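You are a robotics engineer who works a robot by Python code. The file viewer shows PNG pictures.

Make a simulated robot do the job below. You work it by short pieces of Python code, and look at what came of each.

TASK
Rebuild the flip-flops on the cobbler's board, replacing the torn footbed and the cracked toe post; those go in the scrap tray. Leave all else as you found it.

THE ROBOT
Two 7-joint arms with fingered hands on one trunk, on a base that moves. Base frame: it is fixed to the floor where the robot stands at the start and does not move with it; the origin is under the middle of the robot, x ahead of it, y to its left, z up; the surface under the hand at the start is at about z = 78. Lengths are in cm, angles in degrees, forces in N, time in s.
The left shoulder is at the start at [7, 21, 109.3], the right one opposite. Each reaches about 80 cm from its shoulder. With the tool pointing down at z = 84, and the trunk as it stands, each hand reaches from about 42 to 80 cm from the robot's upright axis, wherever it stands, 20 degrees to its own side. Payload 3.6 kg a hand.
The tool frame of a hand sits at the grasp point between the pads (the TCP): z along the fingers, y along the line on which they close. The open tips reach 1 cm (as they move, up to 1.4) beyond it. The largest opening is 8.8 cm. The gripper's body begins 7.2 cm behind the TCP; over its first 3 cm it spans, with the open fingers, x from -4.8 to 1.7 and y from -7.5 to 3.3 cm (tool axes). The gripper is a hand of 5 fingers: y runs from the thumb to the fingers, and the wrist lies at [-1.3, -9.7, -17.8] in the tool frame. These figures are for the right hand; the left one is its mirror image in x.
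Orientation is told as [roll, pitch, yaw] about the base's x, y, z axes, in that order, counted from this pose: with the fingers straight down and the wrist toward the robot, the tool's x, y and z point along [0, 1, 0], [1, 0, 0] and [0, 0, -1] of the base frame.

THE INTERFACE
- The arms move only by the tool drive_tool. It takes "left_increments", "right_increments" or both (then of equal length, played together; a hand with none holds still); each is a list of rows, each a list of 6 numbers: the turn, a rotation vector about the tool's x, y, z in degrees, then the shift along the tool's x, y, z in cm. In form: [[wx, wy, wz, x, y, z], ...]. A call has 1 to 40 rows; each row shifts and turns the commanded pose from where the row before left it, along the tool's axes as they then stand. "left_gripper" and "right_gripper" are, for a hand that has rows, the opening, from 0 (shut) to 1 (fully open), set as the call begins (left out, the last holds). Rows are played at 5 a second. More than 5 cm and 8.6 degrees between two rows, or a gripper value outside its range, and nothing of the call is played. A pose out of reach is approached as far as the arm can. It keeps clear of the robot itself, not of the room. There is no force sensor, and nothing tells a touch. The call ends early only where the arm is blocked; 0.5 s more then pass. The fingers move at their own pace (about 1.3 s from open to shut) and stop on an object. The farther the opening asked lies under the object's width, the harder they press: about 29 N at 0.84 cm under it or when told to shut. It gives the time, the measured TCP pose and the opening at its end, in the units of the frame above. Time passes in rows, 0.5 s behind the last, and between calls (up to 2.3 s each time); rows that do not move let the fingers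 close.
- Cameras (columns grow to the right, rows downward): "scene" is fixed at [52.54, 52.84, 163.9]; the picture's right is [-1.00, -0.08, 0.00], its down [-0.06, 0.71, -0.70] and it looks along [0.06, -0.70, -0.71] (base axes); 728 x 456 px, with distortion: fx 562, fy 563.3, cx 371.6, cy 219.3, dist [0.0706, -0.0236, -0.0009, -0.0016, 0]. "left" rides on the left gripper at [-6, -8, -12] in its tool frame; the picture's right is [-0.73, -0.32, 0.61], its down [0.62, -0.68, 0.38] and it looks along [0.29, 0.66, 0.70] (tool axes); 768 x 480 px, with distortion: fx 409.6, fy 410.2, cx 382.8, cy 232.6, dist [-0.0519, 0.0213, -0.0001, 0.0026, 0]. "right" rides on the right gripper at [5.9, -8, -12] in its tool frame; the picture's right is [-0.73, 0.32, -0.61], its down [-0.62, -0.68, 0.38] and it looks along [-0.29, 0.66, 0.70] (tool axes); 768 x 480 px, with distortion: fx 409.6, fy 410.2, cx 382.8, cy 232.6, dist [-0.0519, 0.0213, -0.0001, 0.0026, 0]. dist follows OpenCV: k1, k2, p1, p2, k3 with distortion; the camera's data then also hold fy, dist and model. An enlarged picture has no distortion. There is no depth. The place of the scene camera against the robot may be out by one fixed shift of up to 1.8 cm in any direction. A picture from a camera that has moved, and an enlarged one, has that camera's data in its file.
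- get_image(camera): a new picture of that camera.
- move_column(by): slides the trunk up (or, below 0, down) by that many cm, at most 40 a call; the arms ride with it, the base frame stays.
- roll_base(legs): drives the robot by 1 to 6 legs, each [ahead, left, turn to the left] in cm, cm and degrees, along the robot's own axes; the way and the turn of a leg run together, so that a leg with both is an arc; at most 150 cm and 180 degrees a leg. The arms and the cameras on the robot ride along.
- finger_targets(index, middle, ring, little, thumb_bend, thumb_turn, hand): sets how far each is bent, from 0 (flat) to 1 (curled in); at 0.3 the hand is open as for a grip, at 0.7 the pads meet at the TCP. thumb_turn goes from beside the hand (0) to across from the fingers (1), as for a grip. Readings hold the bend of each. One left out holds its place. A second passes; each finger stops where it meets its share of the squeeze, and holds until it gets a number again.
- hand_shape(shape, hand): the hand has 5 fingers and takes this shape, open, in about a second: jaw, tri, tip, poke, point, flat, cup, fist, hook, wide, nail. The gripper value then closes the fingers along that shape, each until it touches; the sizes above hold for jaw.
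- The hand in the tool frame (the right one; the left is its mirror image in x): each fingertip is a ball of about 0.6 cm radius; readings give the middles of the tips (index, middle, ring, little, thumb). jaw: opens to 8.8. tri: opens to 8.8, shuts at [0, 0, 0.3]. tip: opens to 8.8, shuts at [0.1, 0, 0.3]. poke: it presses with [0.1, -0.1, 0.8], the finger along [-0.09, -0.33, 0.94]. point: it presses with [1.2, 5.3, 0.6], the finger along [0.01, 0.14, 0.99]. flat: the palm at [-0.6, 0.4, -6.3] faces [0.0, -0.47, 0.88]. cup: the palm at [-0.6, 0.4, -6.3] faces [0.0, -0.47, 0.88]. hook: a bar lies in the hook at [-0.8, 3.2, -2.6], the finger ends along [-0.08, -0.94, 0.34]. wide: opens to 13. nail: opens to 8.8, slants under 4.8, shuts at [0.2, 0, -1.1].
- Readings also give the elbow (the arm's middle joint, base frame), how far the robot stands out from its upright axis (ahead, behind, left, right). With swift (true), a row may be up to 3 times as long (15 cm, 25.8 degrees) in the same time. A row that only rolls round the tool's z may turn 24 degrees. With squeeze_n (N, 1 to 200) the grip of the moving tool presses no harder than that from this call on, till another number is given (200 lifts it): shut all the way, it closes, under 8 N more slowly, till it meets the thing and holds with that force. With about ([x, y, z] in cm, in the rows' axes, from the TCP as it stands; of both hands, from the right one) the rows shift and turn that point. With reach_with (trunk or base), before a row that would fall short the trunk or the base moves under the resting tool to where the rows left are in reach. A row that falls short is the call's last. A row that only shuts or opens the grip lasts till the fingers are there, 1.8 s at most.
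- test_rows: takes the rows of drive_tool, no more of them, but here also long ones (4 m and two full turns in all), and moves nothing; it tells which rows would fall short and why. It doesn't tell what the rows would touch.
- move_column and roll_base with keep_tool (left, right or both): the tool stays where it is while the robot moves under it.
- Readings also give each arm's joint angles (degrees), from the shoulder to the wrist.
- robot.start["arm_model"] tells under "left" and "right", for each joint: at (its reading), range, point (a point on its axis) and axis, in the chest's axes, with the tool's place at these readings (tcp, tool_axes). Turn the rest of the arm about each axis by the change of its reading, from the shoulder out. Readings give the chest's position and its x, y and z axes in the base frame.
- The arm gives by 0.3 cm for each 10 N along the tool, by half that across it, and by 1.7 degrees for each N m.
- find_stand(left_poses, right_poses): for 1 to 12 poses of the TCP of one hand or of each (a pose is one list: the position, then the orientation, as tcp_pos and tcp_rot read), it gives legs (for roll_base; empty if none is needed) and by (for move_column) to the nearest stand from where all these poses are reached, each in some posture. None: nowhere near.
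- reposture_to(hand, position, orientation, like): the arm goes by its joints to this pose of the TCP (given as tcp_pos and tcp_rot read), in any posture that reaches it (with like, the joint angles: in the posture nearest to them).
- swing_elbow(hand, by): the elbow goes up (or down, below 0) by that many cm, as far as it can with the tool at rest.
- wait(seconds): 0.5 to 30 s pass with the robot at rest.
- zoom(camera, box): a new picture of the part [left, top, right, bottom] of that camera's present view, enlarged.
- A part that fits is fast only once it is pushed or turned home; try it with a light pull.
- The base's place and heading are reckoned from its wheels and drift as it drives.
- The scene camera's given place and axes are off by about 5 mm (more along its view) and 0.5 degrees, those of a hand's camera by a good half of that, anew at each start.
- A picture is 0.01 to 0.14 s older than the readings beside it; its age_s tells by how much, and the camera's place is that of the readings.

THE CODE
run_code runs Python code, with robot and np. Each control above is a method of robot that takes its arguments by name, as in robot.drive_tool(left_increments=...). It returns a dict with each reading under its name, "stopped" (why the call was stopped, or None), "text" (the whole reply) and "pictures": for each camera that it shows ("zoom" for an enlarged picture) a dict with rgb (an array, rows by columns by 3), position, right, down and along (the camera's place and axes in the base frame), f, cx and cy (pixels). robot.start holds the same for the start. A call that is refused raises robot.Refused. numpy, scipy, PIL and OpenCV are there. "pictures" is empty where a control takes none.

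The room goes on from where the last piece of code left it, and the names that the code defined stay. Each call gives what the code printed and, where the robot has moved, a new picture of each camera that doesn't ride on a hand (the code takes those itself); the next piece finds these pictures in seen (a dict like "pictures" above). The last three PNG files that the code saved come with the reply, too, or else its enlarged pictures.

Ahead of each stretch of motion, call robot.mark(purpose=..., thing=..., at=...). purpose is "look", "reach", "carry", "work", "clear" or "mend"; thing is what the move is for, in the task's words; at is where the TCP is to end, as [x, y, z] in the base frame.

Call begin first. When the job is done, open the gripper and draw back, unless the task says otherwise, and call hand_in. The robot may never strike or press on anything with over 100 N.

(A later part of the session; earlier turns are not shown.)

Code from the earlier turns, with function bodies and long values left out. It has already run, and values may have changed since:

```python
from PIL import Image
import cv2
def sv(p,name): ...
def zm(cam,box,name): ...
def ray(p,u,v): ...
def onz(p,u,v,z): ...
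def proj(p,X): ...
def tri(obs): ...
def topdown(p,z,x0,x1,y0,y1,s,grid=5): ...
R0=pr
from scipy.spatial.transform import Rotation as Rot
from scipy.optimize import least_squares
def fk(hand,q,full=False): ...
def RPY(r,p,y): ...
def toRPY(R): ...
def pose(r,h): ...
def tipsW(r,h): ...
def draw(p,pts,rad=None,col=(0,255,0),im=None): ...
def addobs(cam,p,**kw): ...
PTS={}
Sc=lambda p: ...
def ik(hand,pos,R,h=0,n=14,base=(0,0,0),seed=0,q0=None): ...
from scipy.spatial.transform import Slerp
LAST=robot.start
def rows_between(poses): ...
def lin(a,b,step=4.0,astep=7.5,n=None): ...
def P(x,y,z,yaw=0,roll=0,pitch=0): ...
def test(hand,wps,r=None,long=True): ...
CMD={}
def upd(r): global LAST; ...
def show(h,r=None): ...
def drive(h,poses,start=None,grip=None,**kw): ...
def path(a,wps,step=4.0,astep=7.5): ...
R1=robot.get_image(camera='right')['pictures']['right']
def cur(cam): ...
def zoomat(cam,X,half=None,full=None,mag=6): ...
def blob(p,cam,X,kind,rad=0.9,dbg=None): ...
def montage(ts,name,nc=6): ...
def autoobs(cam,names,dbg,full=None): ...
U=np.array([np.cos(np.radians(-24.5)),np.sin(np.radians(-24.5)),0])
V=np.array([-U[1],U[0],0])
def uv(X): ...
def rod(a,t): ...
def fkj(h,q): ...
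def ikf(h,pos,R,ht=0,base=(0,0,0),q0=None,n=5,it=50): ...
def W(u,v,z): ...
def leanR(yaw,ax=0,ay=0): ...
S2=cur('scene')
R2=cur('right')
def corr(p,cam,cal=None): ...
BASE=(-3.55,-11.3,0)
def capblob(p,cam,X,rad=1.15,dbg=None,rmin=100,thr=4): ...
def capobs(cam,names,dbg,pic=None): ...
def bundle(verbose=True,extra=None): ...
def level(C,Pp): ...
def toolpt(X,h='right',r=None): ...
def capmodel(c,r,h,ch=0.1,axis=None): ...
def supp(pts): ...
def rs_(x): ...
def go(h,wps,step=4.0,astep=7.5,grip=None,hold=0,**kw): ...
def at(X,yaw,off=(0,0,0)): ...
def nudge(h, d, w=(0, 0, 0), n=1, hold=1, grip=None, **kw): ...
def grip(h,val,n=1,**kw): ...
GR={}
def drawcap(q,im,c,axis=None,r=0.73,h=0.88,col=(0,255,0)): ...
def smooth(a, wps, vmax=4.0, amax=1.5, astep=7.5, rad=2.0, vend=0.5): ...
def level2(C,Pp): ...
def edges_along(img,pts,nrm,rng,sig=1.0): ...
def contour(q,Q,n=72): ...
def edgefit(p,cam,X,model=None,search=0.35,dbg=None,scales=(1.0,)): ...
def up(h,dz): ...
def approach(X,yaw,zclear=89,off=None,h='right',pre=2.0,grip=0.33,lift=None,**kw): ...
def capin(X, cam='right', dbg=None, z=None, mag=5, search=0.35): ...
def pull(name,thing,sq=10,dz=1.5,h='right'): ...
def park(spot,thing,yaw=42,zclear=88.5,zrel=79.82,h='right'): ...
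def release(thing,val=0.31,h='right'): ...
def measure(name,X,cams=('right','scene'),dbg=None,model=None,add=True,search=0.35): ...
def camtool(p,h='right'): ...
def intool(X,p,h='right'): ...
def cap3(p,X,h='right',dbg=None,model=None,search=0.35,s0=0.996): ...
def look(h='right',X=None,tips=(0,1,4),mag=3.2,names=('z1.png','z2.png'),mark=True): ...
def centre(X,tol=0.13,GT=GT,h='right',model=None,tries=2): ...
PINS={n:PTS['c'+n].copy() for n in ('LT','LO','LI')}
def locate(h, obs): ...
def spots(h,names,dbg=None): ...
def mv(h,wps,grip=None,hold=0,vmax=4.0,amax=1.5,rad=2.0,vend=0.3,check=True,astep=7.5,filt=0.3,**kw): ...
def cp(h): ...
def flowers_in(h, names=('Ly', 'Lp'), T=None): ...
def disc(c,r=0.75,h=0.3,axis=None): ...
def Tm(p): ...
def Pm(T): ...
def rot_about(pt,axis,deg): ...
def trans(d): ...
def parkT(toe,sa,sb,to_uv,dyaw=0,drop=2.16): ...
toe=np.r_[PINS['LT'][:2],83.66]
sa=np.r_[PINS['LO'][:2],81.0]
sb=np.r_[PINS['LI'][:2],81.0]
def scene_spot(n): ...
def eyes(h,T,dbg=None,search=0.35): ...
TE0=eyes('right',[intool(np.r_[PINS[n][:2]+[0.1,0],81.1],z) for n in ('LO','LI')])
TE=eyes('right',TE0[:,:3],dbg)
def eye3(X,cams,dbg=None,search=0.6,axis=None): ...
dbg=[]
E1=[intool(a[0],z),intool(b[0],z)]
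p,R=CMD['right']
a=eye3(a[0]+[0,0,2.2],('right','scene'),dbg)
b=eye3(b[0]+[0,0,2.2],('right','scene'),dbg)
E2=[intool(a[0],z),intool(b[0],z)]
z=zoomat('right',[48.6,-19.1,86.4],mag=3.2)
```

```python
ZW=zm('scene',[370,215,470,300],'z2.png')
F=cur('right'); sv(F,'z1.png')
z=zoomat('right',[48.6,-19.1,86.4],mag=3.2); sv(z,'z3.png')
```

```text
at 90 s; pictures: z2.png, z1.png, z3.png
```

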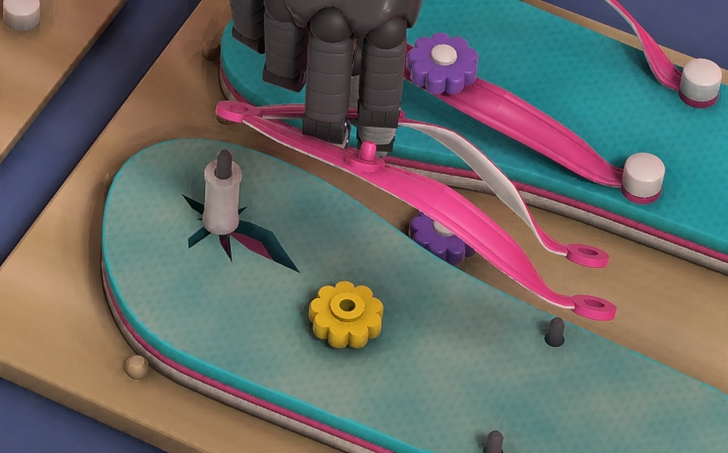

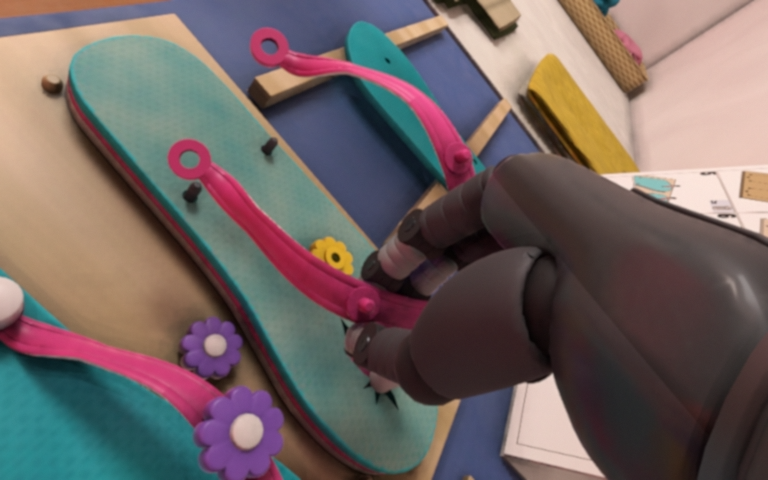

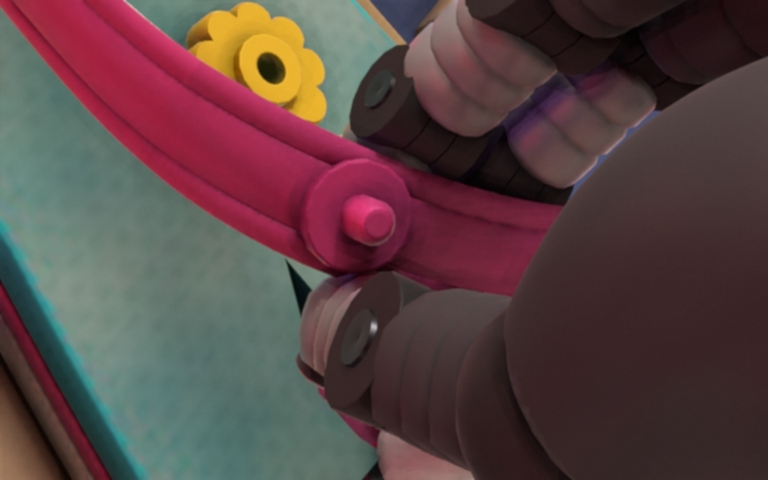

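```python
# strap model = its points when seated (base frame)
SM={'T':np.r_[PINS['LT'][:2],83.8],'O':np.r_[PINS['LO'][:2],81.13],'I':np.r_[PINS['LI'][:2],81.13],'Y':np.array([50.99,-13.27,84.86]),'P':np.array([47.93,-19.13,84.86])}
def fitpose(model,obs,T0=None):
    T0=np.eye(4) if T0 is None else T0; c=np.mean(list(model.values()),0)
    rays=[(model[n],)+ray(q,u,v) for n,q,u,v in obs]
    def mk(x):
        Rr=Rot.from_rotvec(x[3:]).as_matrix(); T=np.eye(4);T[:3,:3]=Rr;T[:3,3]=c+x[:3]-Rr@c; return T0@T
    def res(x):
        T=mk(x); return np.concatenate([np.cross(T[:3,:3]@m+T[:3,3]-o,d) for m,o,d in rays])
    s=least_squares(res,np.zeros(6),loss='soft_l1',f_scale=0.08); T=mk(s.x)
    print('   fit res',np.linalg.norm(s.fun.reshape(-1,3),axis=1),'rot',np.degrees(Rot.from_matrix(T[:3,:3]).as_rotvec()))
    return T
def ap(T,x): return T[:3,:3]@np.array(x)+T[:3,3]
Fq=corr(F,'right')
Ts=fitpose(SM,[('O',Fq,269,47),('I',Fq,189,160),('Y',Fq,463,155),('P',corr(z,'right'),374,224),('O',Sc(ZW),594,308),('I',Sc(ZW),588,256),('T',Sc(ZW),232,111),('Y',Sc(ZW),369,144)],trans([0,0,3]))
print({n:ap(Ts,SM[n]) for n in SM})
Hnow=Tm(CMD['right']); G=np.linalg.inv(Ts)@Hnow   # hand pose in the strap's seated frame
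for dy in (-10,-20,-30):
    Tp,tilt=parkT(toe,sa,sb,(70,-25),dy); g=Pm(Tp@G)
    print(dy,uv(g[0]),toRPY(g[1]),[uv(ap(Tp,x)) for x in (toe,sa,sb)],ikf('right',g[0],g[1],8,BASE,q0=LAST['right_joint angles'],n=1))
```

```text
fit res [0.03 0.02 0.14 0.08 0.02 0.04 0.21 0.03] rot [ 29.44 -12.71  17.87]
{'T': array([ 52.97, -17.85,  88.06]), 'O': array([ 41.01, -10.95,  87.26]), 'I': array([ 40.76, -15.66,  84.37]), 'Y': array([ 48.6 , -14.17,  90.87]), 'P': array([ 47.78, -19.73,  87.38])}
-10 [ 65.52 -26.7   79.46] [12.24 28.65 55.13] [array([ 70.  , -25.  ,  78.89]), array([ 57.96, -18.22,  78.39]), array([ 57.14, -23.69,  78.39])] (np.float64(12.914486041916234), array([  75.77,   46.07, -104.64,   48.82,  113.39,  -68.09,  -52.15]))
-20 [ 65.29 -25.89  79.46] [12.24 28.65 45.13] [array([ 70.  , -25.  ,  78.89]), array([ 59.32, -16.23,  78.39]), array([ 57.56, -21.48,  78.39])] (np.float64(15.889403395130344), array([  76.07,   47.36, -104.98,   51.57,  113.29,  -65.11,  -41.23]))
-30 [ 65.21 -25.06  79.46] [12.24 28.65 35.13] [array([ 70.  , -25.  ,  78.89]), array([ 61.01, -14.51,  78.39]), array([ 58.36, -19.37,  78.39])] (np.float64(18.873004686568223), array([  76.37,   48.46, -105.31,   54.13,  112.66,  -62.13,  -30.08]))
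at 90 s; pictures: none, as the robot has not moved
```

```python
R0['pre']=True
for a,b,c in [((175,239),(153,277),(60,157)),((197,231),(171,268),(82,152))]:
    X,e=tri([(corr(R0,'right'),*a),(corr(R1,'right'),*b),(corr(R2,'right'),*c)]); print(uv(X),e)
Sn=cur('scene'); 
def topuv(p,z,u0,u1,v0,v1,s,grid=5):
    us=np.arange(u1,u0,-1/s); vs=np.arange(v1,v0,-1/s); Vv,Uu=np.meshgrid(vs,us)
    Pn=Uu.reshape(-1,1)*U+Vv.reshape(-1,1)*V+[0,0,z]; q=proj(p,Pn).astype(np.float32)
    im=np.ascontiguousarray(cv2.remap(p['rgb'],q[:,0].reshape(Uu.shape),q[:,1].reshape(Uu.shape),cv2.INTER_CUBIC)); ov=im.copy()
    for x in np.arange(np.ceil(u0/grid)*grid,u1,grid):
        r=int(round((u1-x)*s)); cv2.line(ov,(0,r),(im.shape[1],r),(255,255,255),1)
        for i_ in (im,ov): cv2.putText(i_,'%g'%x,(2,r-2),0,0.4,(255,255,0),1)
    for y in np.arange(np.ceil(v0/grid)*grid,v1,grid):
        c=int(round((v1-y)*s)); cv2.line(ov,(c,0),(c,im.shape[0]),(255,255,255),1)
        for i_ in (im,ov): cv2.putText(i_,'%g'%y,(c+2,12),0,0.4,(255,255,0),1)
    return cv2.addWeighted(im,0.75,ov,0.25,0)
Image.fromarray(topuv(Sc(S2),79.7,28,75,-55,0,16,2)).save('z1.png')
```

```text
[ 52.94 -14.63  79.68] [0.04, 0.04, 0.04]
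[ 54.51 -14.6   79.67] [0.04, 0.04, 0.06]
at 90 s; pictures: z1.png
```

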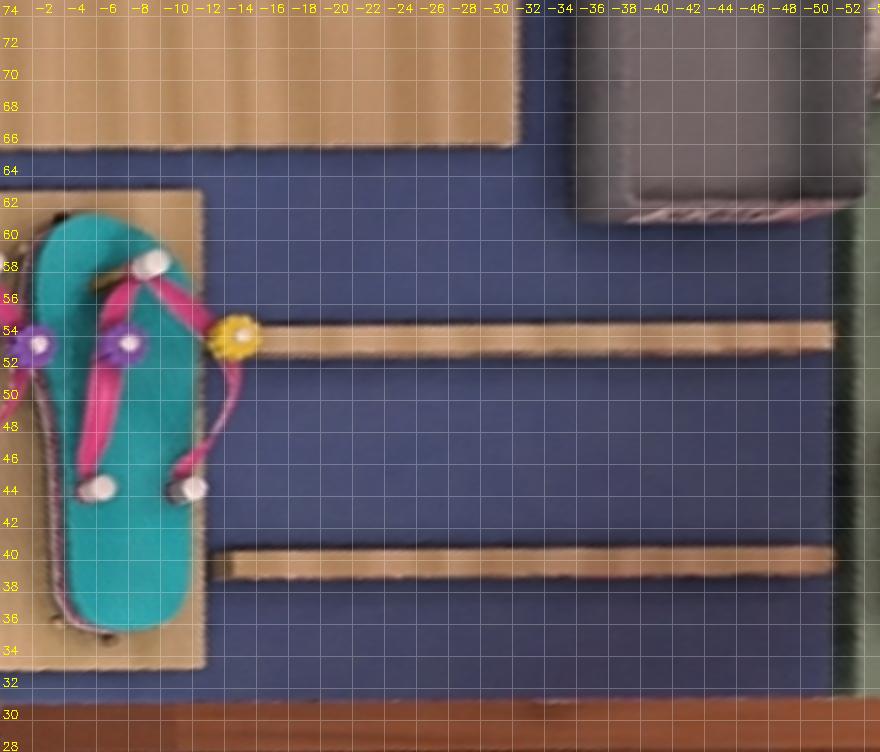

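```python
def parkT2(toe,sa,sb,to_uv,dyaw=0,ztoe=79.75,drop=1.23):
    T,tilt=parkT(toe,sa,sb,to_uv,dyaw,drop); return trans([0,0,ztoe-78.89])@T
Tp=parkT2(toe,sa,sb,(55.3,-27)); g=Pm(Tp@G); print(uv(g[0]),toRPY(g[1]),[uv(ap(Tp,x)) for x in (toe,sa,sb)])
GINH=np.linalg.inv(Hnow)@Ts
robot.mark(purpose='carry',thing='strap of the left flip-flop',at=list(g[0]))
p,R=CMD['right']; sl=Slerp([0,1],Rot.from_matrix([R,g[1]]))
mv('right',[(p+[0,0,4.5],sl(0.15).as_matrix()),(np.r_[p[:2]*0.3+g[0][:2]*0.7,91],sl(0.8).as_matrix()),(g[0]+[0,0,8],g[1]),(g[0]+[0,0,2.5],g[1])],rad=2.0,vmax=3.5)
print(LAST['right_fingertips'])
F=cur('right'); Ts=Tm(camtool(F))@GINH; pts=np.array([ap(Ts,SM[n]) for n in SM])
Image.fromarray(draw(corr(F,'right'),pts)).save('z1.png')
ZW=zoomat('scene',pts.mean(0),mag=5); Image.fromarray(draw(Sc(ZW),pts)).save('z2.png')
```

```text
[ 51.15 -29.45  80.01] [ 7.54 28.44 62.88] [array([ 55.3 , -27.  ,  79.75]), array([ 42.34, -22.41,  78.32]), array([ 42.47, -27.94,  78.32])]
right t 93.6 [34.4, -48.11, 82.64] [7.5, 28.6, 63.0] w 0.21 q [74.0, 75.8, -99.2, 105.0, 89.9, -63.4, -31.4] chest [-3.4, -11.37, 117.75]
   err [ 0.07 -0.1   0.13] [-0.16  0.04  0.14]
   cam err [ 0.15 -0.05 -0.02]
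[[0.68, 0.57, 0.28], [-0.77, 0.18, 0.08], [-2.17, -0.27, -5.5], [-3.08, -0.43, -5.88], [0.0, -0.6, 0.21]]
at 94 s; pictures: scene, z1.png, z2.png
```

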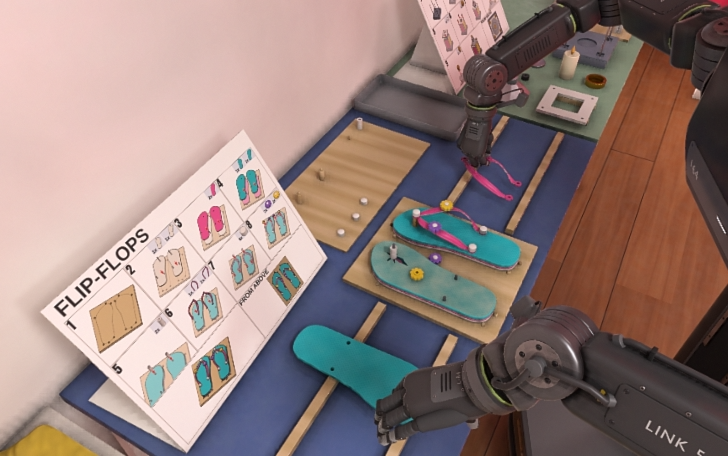

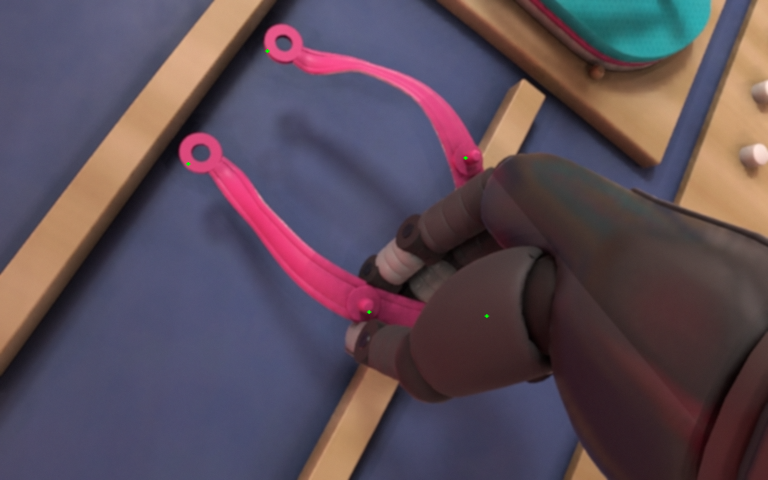

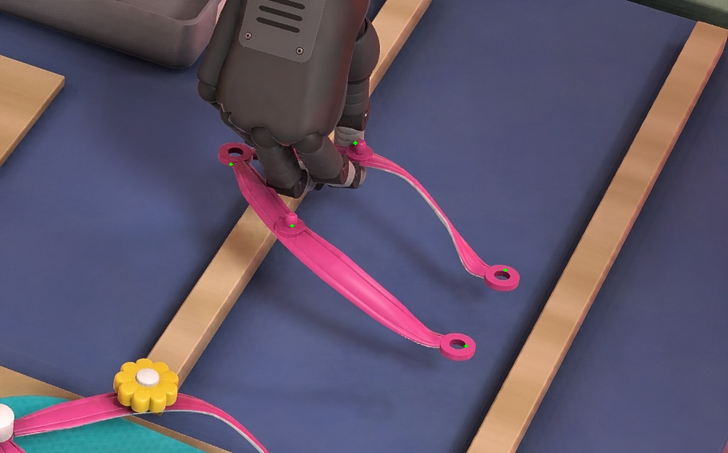

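```python
Fq=corr(F,'right')
Ts=fitpose(SM,[('O',Fq,283,43),('I',Fq,200,152),('Y',Fq,475,155),('P',Fq,368,305),('O',Sc(ZW),458,347),('I',Sc(ZW),502,277),('T',Sc(ZW),235,153),('Y',Sc(ZW),292,215)],Ts)
print({n:uv(ap(Ts,SM[n])) for n in SM})
Hnow=Tm(CMD['right']); G=np.linalg.inv(Ts)@Hnow
g=Pm(Tp@G); print(uv(g[0]),toRPY(g[1]))
mv('right',[(g[0]+[0,0,1.2],g[1]),(g[0]+[0,0,0.1],g[1])],vmax=1,rad=0.5,vend=0.15,filt=0)
sv(cur('right'),'z1.png'); ZW=zoomat('scene',ap(Tp,np.mean(list(SM.values()),0)),mag=5); Image.fromarray(draw(Sc(ZW),np.array([ap(Tp,SM[n]) for n in SM]))).save('z2.png')
```

```text
fit res [0.12 0.12 0.04 0.09 0.08 0.05 0.05 0.04] rot [ 3.    1.88 -2.58]
{'T': array([ 55.42, -27.09,  82.96]), 'O': array([ 42.75, -21.84,  81.11]), 'I': array([ 42.64, -27.37,  80.92]), 'Y': array([ 51.09, -22.64,  84.39]), 'P': array([ 50.44, -29.22,  84.2 ])}
[ 51.19 -29.58  79.74] [10.45 30.48 67.02]
right t 95.6 [34.3, -48.13, 80.09] [10.4, 30.6, 66.7] w 0.24 q [71.3, 71.8, -100.2, 100.2, 90.3, -63.4, -34.6] chest [-3.39, -11.37, 117.75]
   err [-0.01  0.01  0.25] [-0.13  0.   -0.29]
at 96 s; pictures: scene, z1.png, z2.png
```

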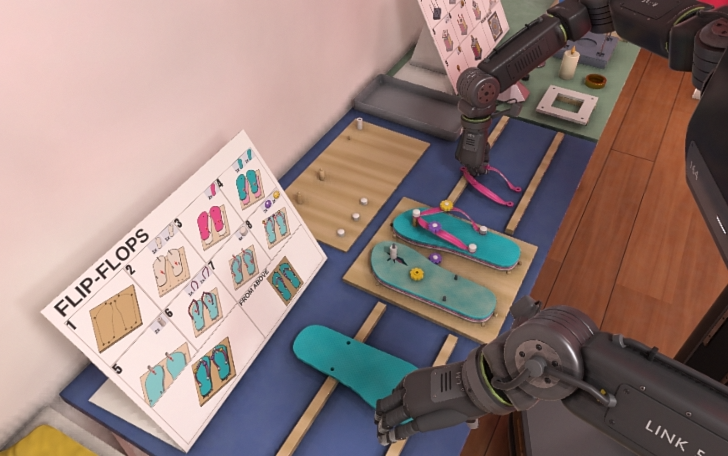

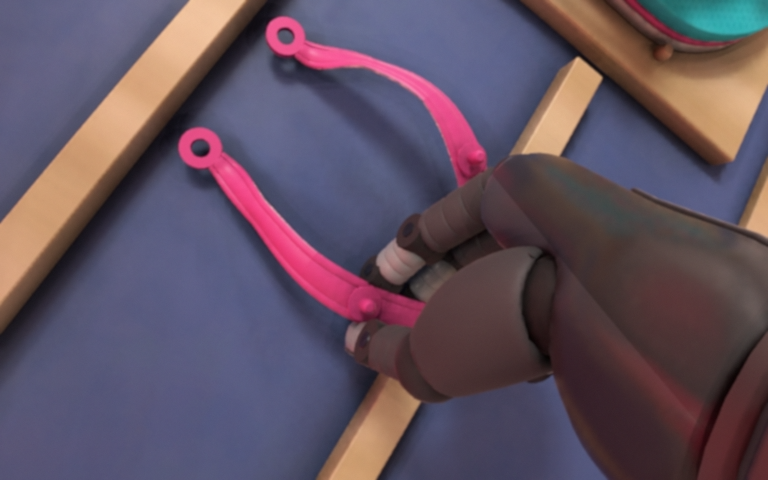

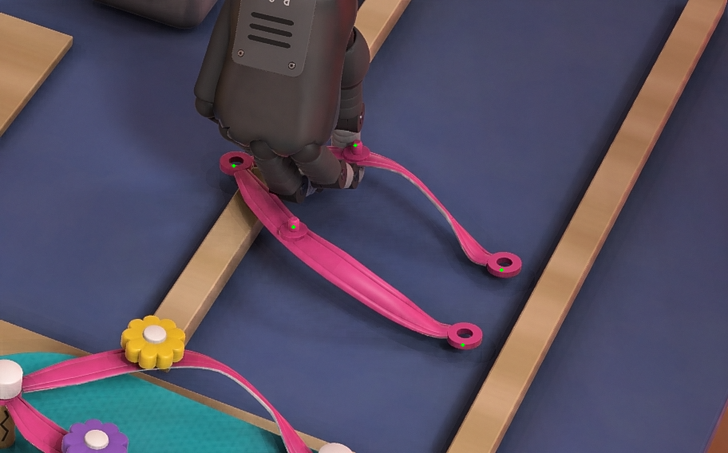

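```python
release('strap of the left flip-flop',0.3)
sv(cur('right'),'z3.png')
p,R=CMD['right']; R1_=RPY(3,10,62)
mv('right',[(p+[0,0,0.5]+0.1*V,RPY(7,22,65)),(p+[0,0,4.5]+0.6*V,R1_)],vmax=1.2,rad=0.3)
sv(cur('right'),'z1.png'); ZW=zoomat('scene',ap(Tp,np.mean(list(SM.values()),0)),mag=5); Image.fromarray(draw(Sc(ZW),np.array([ap(Tp,SM[n]) for n in SM]))).save('z2.png')
```

```text
right t 97.3 [34.31, -48.12, 80.1] [10.4, 30.6, 66.7] w 2.51 q [71.3, 71.8, -100.1, 100.2, 90.3, -63.4, -34.6] chest [-3.39, -11.37, 117.75]
   err [-0.    0.02  0.26] [-0.13  0.   -0.29]
   tips [[0.73, 1.97, 0.28], [-0.7, 1.92, 0.28], [-2.07, -0.63, -4.72], [-3.06, -0.64, -5.16], [0.06, -2.0, 0.26]]
right t 99.0 [34.76, -47.82, 84.37] [3.0, 10.0, 62.1] w 2.51 q [69.4, 85.8, -94.9, 108.1, 104.5, -48.3, -49.7] chest [-3.44, -11.39, 117.75]
   err [ 0.2  -0.23  0.03] [ 0.  -0.   0.1]
   cam err [ 0.05 -0.07 -0.09]
at 99 s; pictures: scene, z3.png, z1.png, z2.png
```

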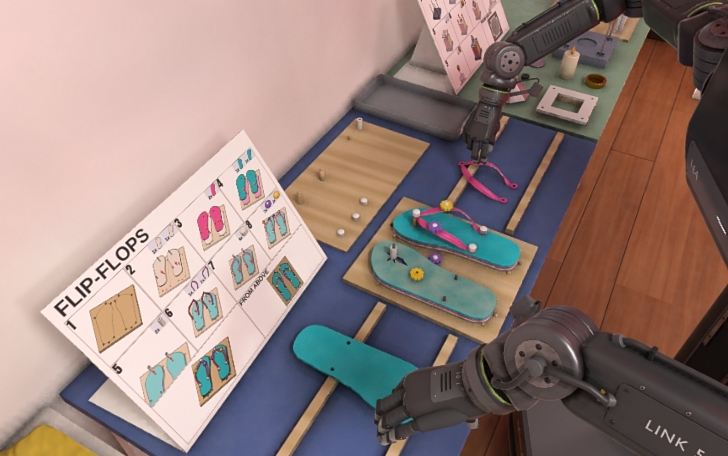

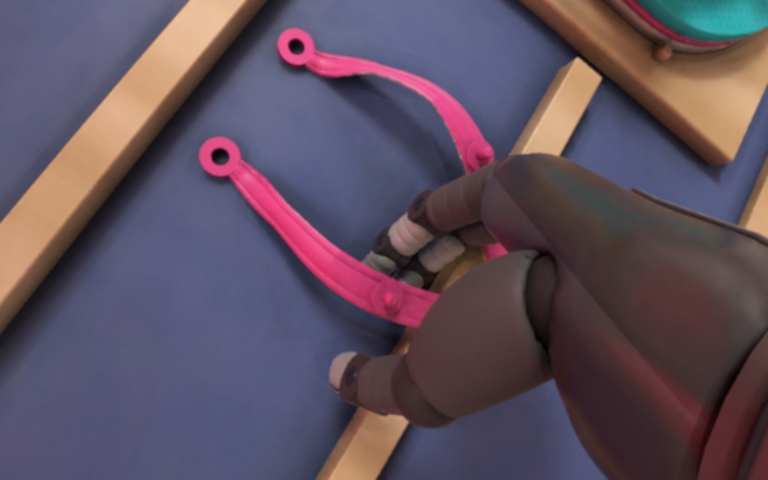

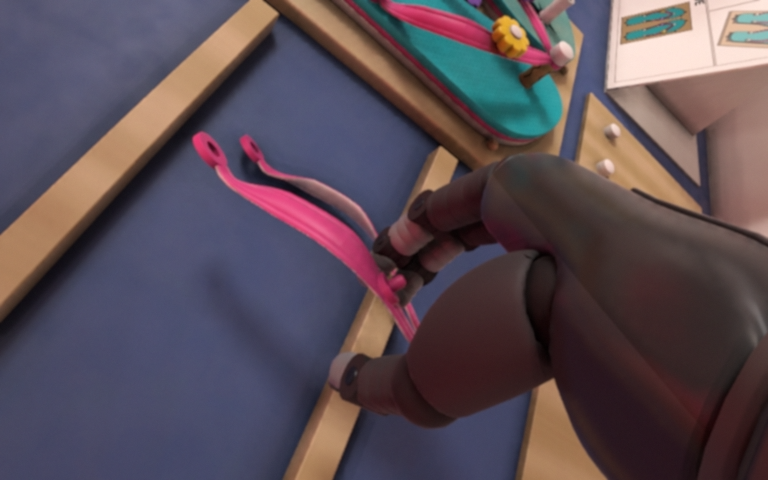

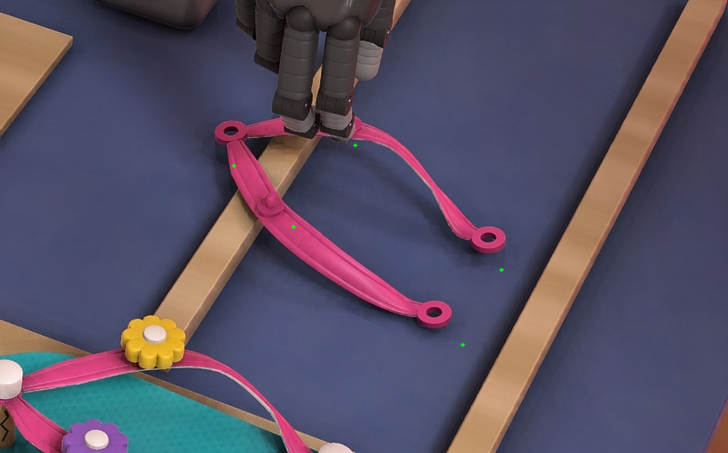

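```python
F=cur('right');Fq=corr(F,'right')
Ts=fitpose(SM,[('O',Fq,251,149),('I',Fq,209,149),('P',Fq,402,281),('O',Sc(ZW),434,314),('I',Sc(ZW),488,239),('T',Sc(ZW),230,131),('Y',Sc(ZW),268,197)],Tp)
print({n:uv(ap(Ts,SM[n])) for n in SM})
print([uv(t) for t in tipsW(LAST,'right')])
sv(zoomat('right',tipsW(LAST,'right')[0],mag=4),'z1.png'); sv(zoomat('scene',tipsW(LAST,'right')[0],mag=9),'z2.png')
```

```text
fit res [0.11 0.34 0.01 0.62 1.06 0.87 1.5 ] rot [-33.92  31.51 -14.31]
{'T': array([ 56.  , -28.04,  82.  ]), 'O': array([ 43.75, -22.59,  78.63]), 'I': array([ 43.17, -26.47,  82.53]), 'Y': array([ 52.58, -22.95,  80.32]), 'P': array([ 51.4 , -27.41,  85.05])}
[array([ 50.83, -27.16,  83.79]), array([ 52.25, -27.31,  83.73]), array([ 53.78, -29.06,  89.01]), array([ 54.7 , -29.12,  89.47]), array([ 51.27, -31.11,  84.46])]
at 99 s; pictures: z1.png, z2.png
```

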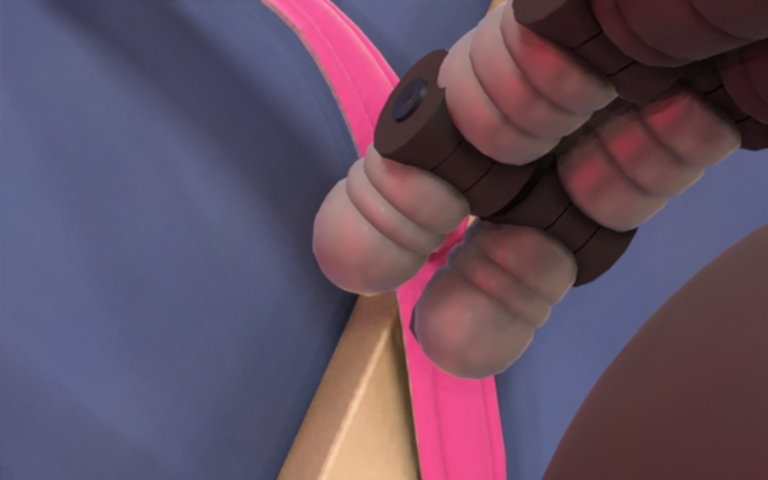

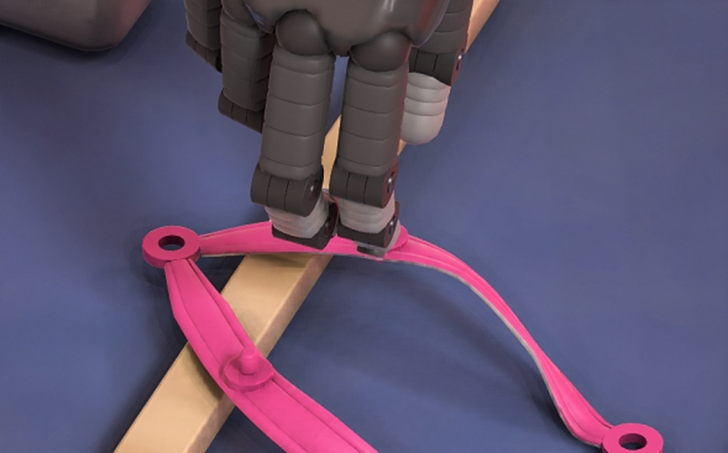

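```python
F=cur('right'); sv(F,'z1.png'); ZW=zoomat('scene',ap(Tp,np.mean(list(SM.values()),0)),mag=5); sv(ZW,'z2.png')
ZW2=zm('scene',[365,215,505,320],'z3.png')
```

```text
at 99 s; pictures: z1.png, z2.png, z3.png
```

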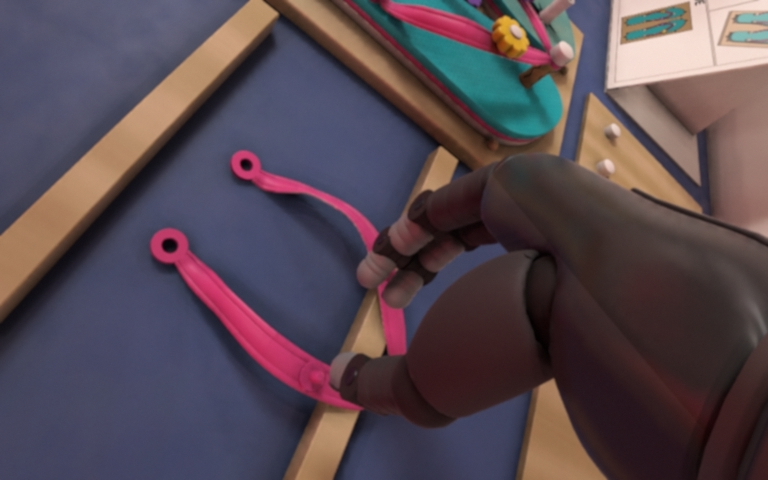

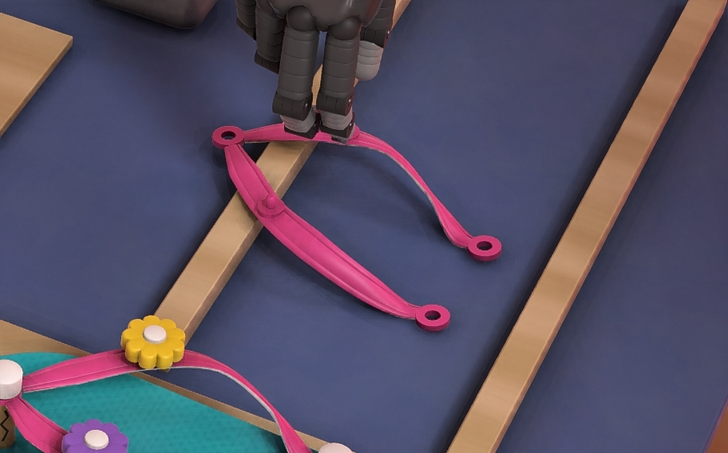

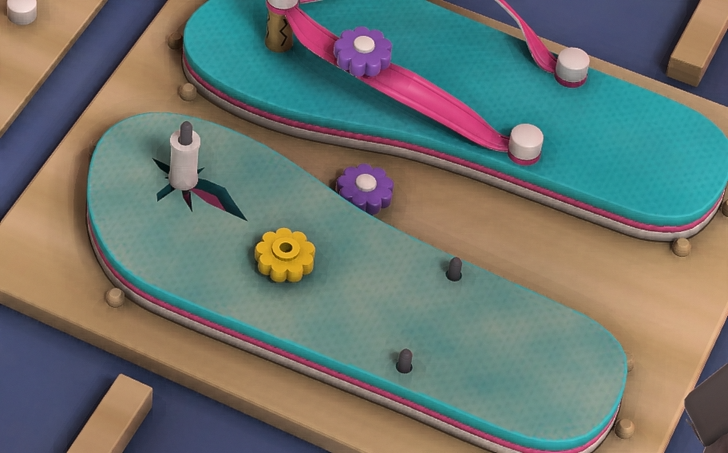

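```python
Fq=corr(F,'right')
TsL=fitpose(SM,[('O',Fq,245,164),('I',Fq,169,246),('P',Fq,318,378),('O',Sc(ZW),433,318),('I',Sc(ZW),484,248),('T',Sc(ZW),228,136),('Y',Sc(ZW),269,199)],Tp)
print({n:uv(ap(TsL,SM[n])) for n in SM})
postL=np.r_[PINS['LT'][:2],82.35]
robot.mark(purpose='reach',thing='toe post of the left flip-flop',at=[53.4,-19.1,83])
p,R=CMD['right']
mv('right',[(p+[1,1.5,6],RPY(0,4,58)),P(46,-30,93.5,48),at([postL[0],postL[1],93.5],42,(0.03,0.05,0))],grip=0.31,rad=3)
def column(by,**kw):
    r=upd(robot.move_column(by=by,**kw))
    k=kw.get('keep_tool')
    for h in list(CMD):
        if k not in (h,'both'): CMD[h]=(CMD[h][0]+[0,0,by],CMD[h][1])
    show('right');show('left'); return r
column(-5)
print(CMD['right'][0],camtool(cur('right'))[0])
sv(cur('right'),'z1.png'); sv(zoomat('right',postL,mag=4),'z2.png')
```

```text
fit res [0.06 0.02 0.1  0.05 0.04 0.07 0.1 ] rot [ 2.2   7.92 -6.33]
{'T': array([ 56.51, -29.4 ,  79.31]), 'O': array([ 44.07, -23.46,  78.31]), 'I': array([ 43.61, -28.97,  78.46]), 'Y': array([ 52.62, -24.62,  80.87]), 'P': array([ 51.56, -31.14,  81.12])}
right t 103.3 [53.51, -19.32, 93.6] [0.0, 0.1, 42.2] w 2.74 q [82.8, 39.2, -90.9, 95.9, 72.2, -49.7, 19.5] chest [-3.37, -11.31, 117.44]
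   err [ 0.14 -0.19  0.1 ] [-0.07  0.07  0.2 ]
   cam err [ 0.28 -0.2   0.04]
right t 104.4 [53.53, -19.36, 88.73] [0.0, 0.0, 42.2] w 2.74 q [84.4, 39.3, -92.2, 95.9, 73.3, -49.2, 19.6] chest [-3.45, -11.45, 112.19]
left t 104.4 [47.77, 22.31, 96.33] [-0.1, 0.1, 0.0] w 8.76 q [123.8, 74.9, -125.0, 114.5, 71.1, -56.1, 45.7] chest [-3.45, -11.45, 112.19]
[ 53.43 -19.19  88.52] [ 53.73 -19.41  88.75]
at 104 s; pictures: scene, z1.png, z2.png
```

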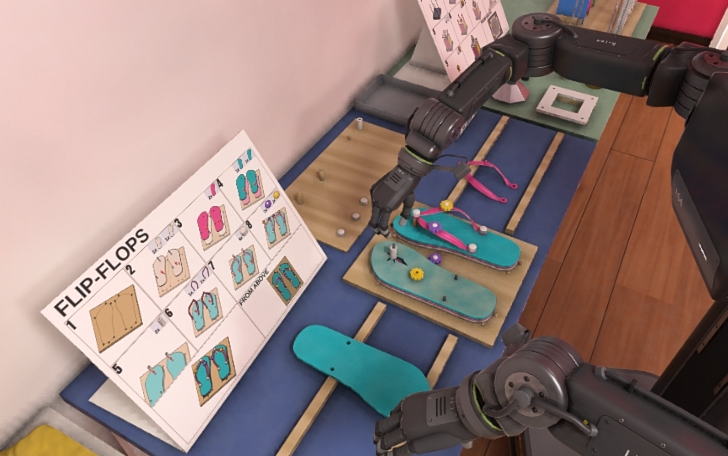

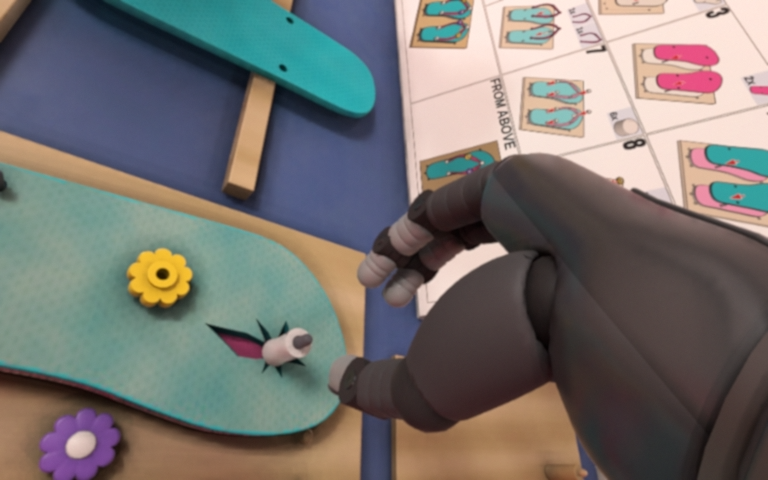

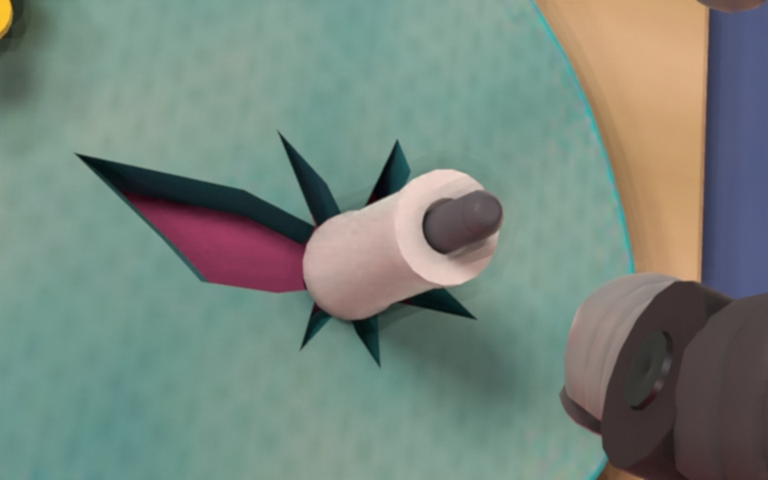

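```python
z=zoomat('right',postL,mag=4)
def ring(c,r=0.64): return capmodel(c,r,0.001,0.0)
dbg=[]
top=np.r_[PINS['LT'][:2],83.68]
Y,T,e=cap3(z,top,model=ring,s0=1.0,dbg=dbg); print(Y,T,e)
zs=zoomat('scene',top); es=edgefit(zs,'scene',top,model=ring,dbg=dbg); print(es,onz(Sc(zs),es[0],es[1],83.68),tri([(corr(z,'right'),e[0],e[1]),(Sc(zs),es[0],es[1])]))
def postm(c,axis=None): return capmodel(c,0.64,2.7,0.0,axis)
e2=edgefit(z,'right',postL,model=postm,dbg=dbg); print(e2,onz(corr(z,'right'),e2[0],e2[1],82.35))
e3=edgefit(zs,'scene',postL,model=postm,dbg=dbg); print(e3,onz(Sc(zs),e3[0],e3[1],82.35))
montage(dbg,'z1.png',4)
Tt=intool(onz(corr(z,'right'),e[0],e[1],83.68),z); print(Tt)
p,R=CMD['right']; d=Tt-np.array([0.02,0.03,-0.7])
mv('right',[(p+R@(d*[1,1,0.5]),R),(p+R@d,R)],vmax=1.6,rad=0.8,vend=0.15)
z=zoomat('right',postL,mag=4); dbg=[]; Y,T,e=cap3(z,top,model=ring,s0=1.0,dbg=dbg); print(Y,T,e,intool(onz(corr(z,'right'),e[0],e[1],83.68),z)); sv(z,'z2.png')
```

```text
[ 53.15 -19.21  84.19] [ 0.55 -0.28  4.56] (np.float64(447.33577916094083), np.float64(225.40140029952576), np.float64(1.0305368178645418), np.float64(0.6504860804630366))
(np.float64(367.1624734699578), np.float64(228.8241422260783), np.float64(1.0508171091307534), np.float64(0.6254247632377896)) [ 53.41 -18.99  83.68] (array([ 53.45, -19.15,  83.55]), [0.05, 0.05])
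(np.float64(397.79907379511536), np.float64(246.22992935967645), np.float64(0.9929961217373969), np.float64(0.6887257004213505)) [ 53.45 -19.18  82.35]
(np.float64(365.5795788869585), np.float64(255.28798471975793), np.float64(0.9820961380959303), np.float64(0.7372892089979833)) [ 53.42 -19.05  82.35]
[ 0.38 -0.06  5.06]
right t 105.8 [53.14, -19.07, 83.01] [0.0, 0.1, 42.2] w 2.74 q [78.1, 37.9, -93.8, 93.7, 66.9, -44.3, 21.2] chest [-3.47, -11.45, 112.22]
   err [ 0.02 -0.09  0.25] [-0.04  0.04  0.13]
   cam err [ 0.11 -0.13  0.29]
[ 53.09 -19.22  83.96] [ 0.02 -0.18 -0.91] (np.float64(472.55012891341715), np.float64(219.69295732379115), np.float64(1.0302148061688607), np.float64(0.5847317743060947)) [-0.13  0.   -0.64]
at 106 s; pictures: scene, z1.png, z2.png
```

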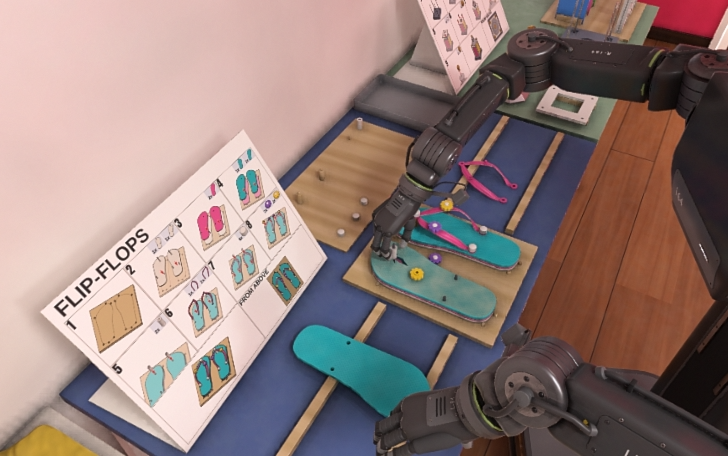

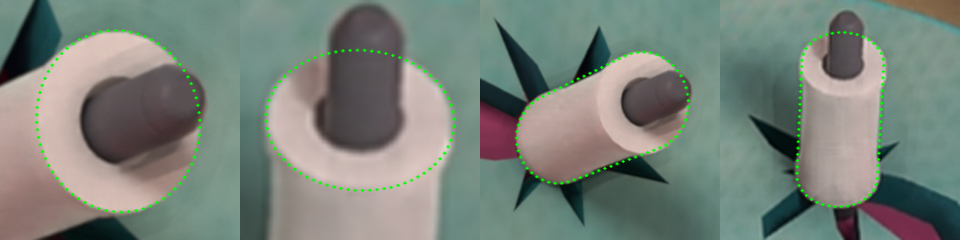

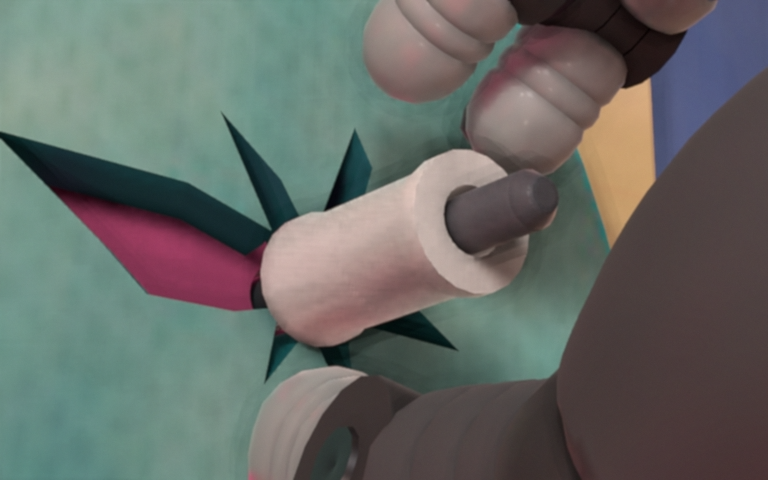

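```python
robot.mark(purpose='work',thing='toe post of the left flip-flop',at=[53.3,-19.1,88])
grip('right',0,squeeze_n=8)
GR['post']=dict(cmd=CMD['right'],pic=zoomat('right',postL,mag=4)); sv(GR['post']['pic'],'z3.png')
p,R=CMD['right']; mv('right',[(p+[0,0,4.9],R)],vmax=1.2,amax=0.6,check=False,filt=0); print(LAST['right_fingertips'])
Za=zoomat('right',postL+[0,0,4.9],mag=4); sv(Za,'z1.png'); Zb=zoomat('scene',postL+[0,0,3],mag=9); sv(Zb,'z2.png')
```

```text
right t 107.3 [53.13, -19.05, 83.01] [0.0, 0.1, 42.2] w 0.47 q [78.1, 37.9, -93.8, 93.7, 66.9, -44.3, 21.3] chest [-3.47, -11.44, 112.22]
   err [-0.01 -0.04  0.17] [-0.01  0.03  0.08]
   tips [[0.77, 0.69, 0.35], [-0.82, 1.03, 0.28], [-2.07, -0.63, -4.72], [-2.97, -0.72, -5.21], [-0.07, -1.05, 0.25]]
right t 109.3 [53.44, -19.03, 87.94] [0.0, 0.1, 42.2] w 0.54 q [82.3, 38.9, -91.7, 95.9, 71.1, -48.7, 20.4] chest [-3.41, -11.49, 112.74]
   err [ 0.3  -0.02  0.2 ] [-0.01  0.03  0.08]
[[0.77, 0.68, 0.25], [-0.68, 0.9, 0.31], [-2.12, -0.43, -5.3], [-3.12, -0.53, -5.99], [0.0, -0.96, 0.21]]
at 109 s; pictures: scene, z3.png, z1.png, z2.png
```

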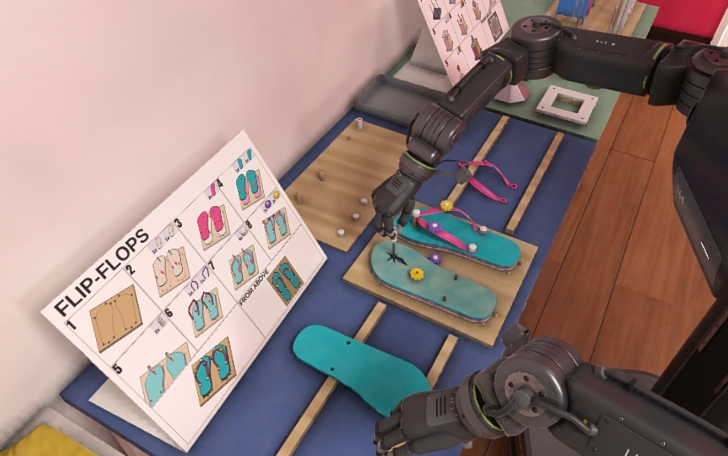

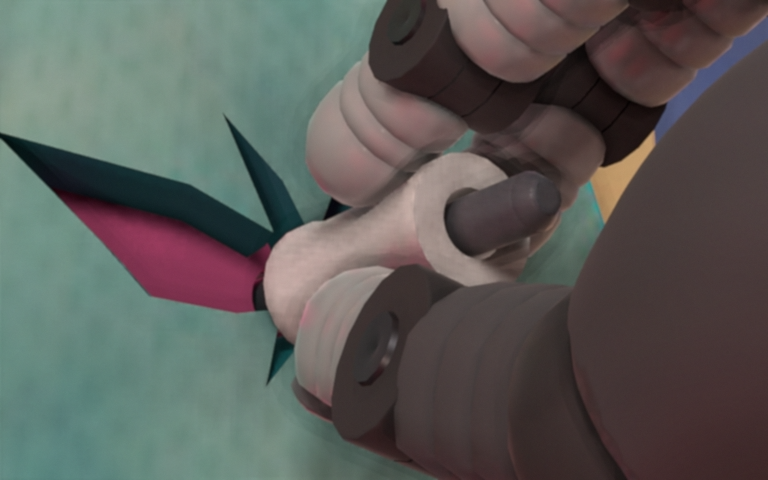

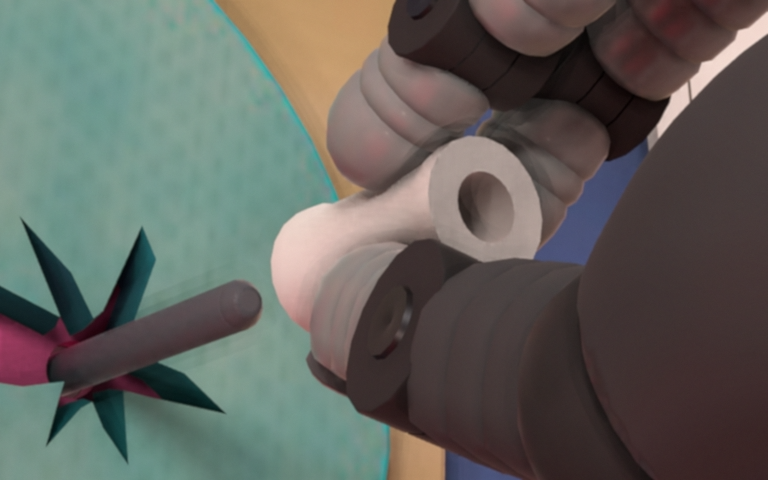

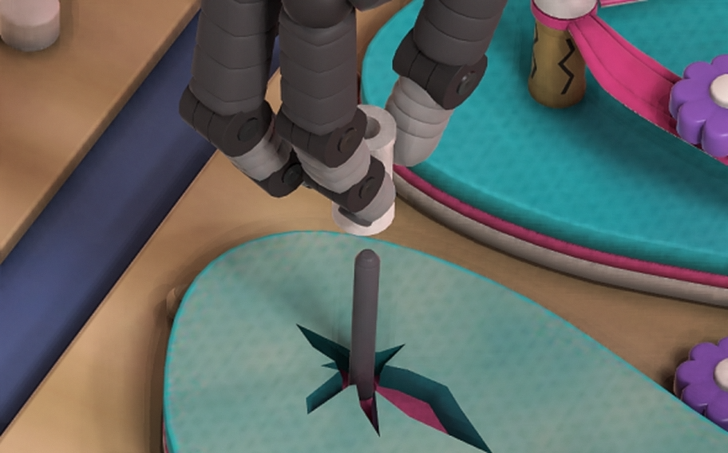

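```python
spin=PTS['spin'].copy()
robot.mark(purpose='carry',thing='toe post of the left flip-flop',at=[spin[0],spin[1],81])
p,R=CMD['right']; g=at(spin+[0,0,1.3],-22,(0,0.03,2.05))
mv('right',[(p+[0.5,-0.5,2.3],R),P(60,-40,90,8),(g[0]+[0,0,4],g[1]),g],rad=2.5,vend=0.2)
print(LAST['right_fingertips'])
Za=zoomat('right',spin+[0,0,1.5],mag=4); sv(Za,'z1.png'); Zb=zoomat('scene',spin+[0,0,1.5],mag=9); sv(Zb,'z2.png')
```

```text
right t 113.4 [66.18, -57.75, 83.24] [0.0, 0.0, -22.1] w 0.49 q [76.9, 38.7, -86.7, 32.8, 74.7, -43.6, 23.2] chest [-3.4, -11.45, 112.46]
   err [-0.12 -0.02  0.03] [-0.   0.  -0.1]
   cam err [ 0.1   0.04 -0.16]
[[0.84, 0.69, 0.32], [-0.81, 0.93, 0.27], [-2.23, -0.27, -5.41], [-3.14, -0.54, -6.04], [-0.13, -0.88, 0.3]]
at 113 s; pictures: scene, z1.png, z2.png
```

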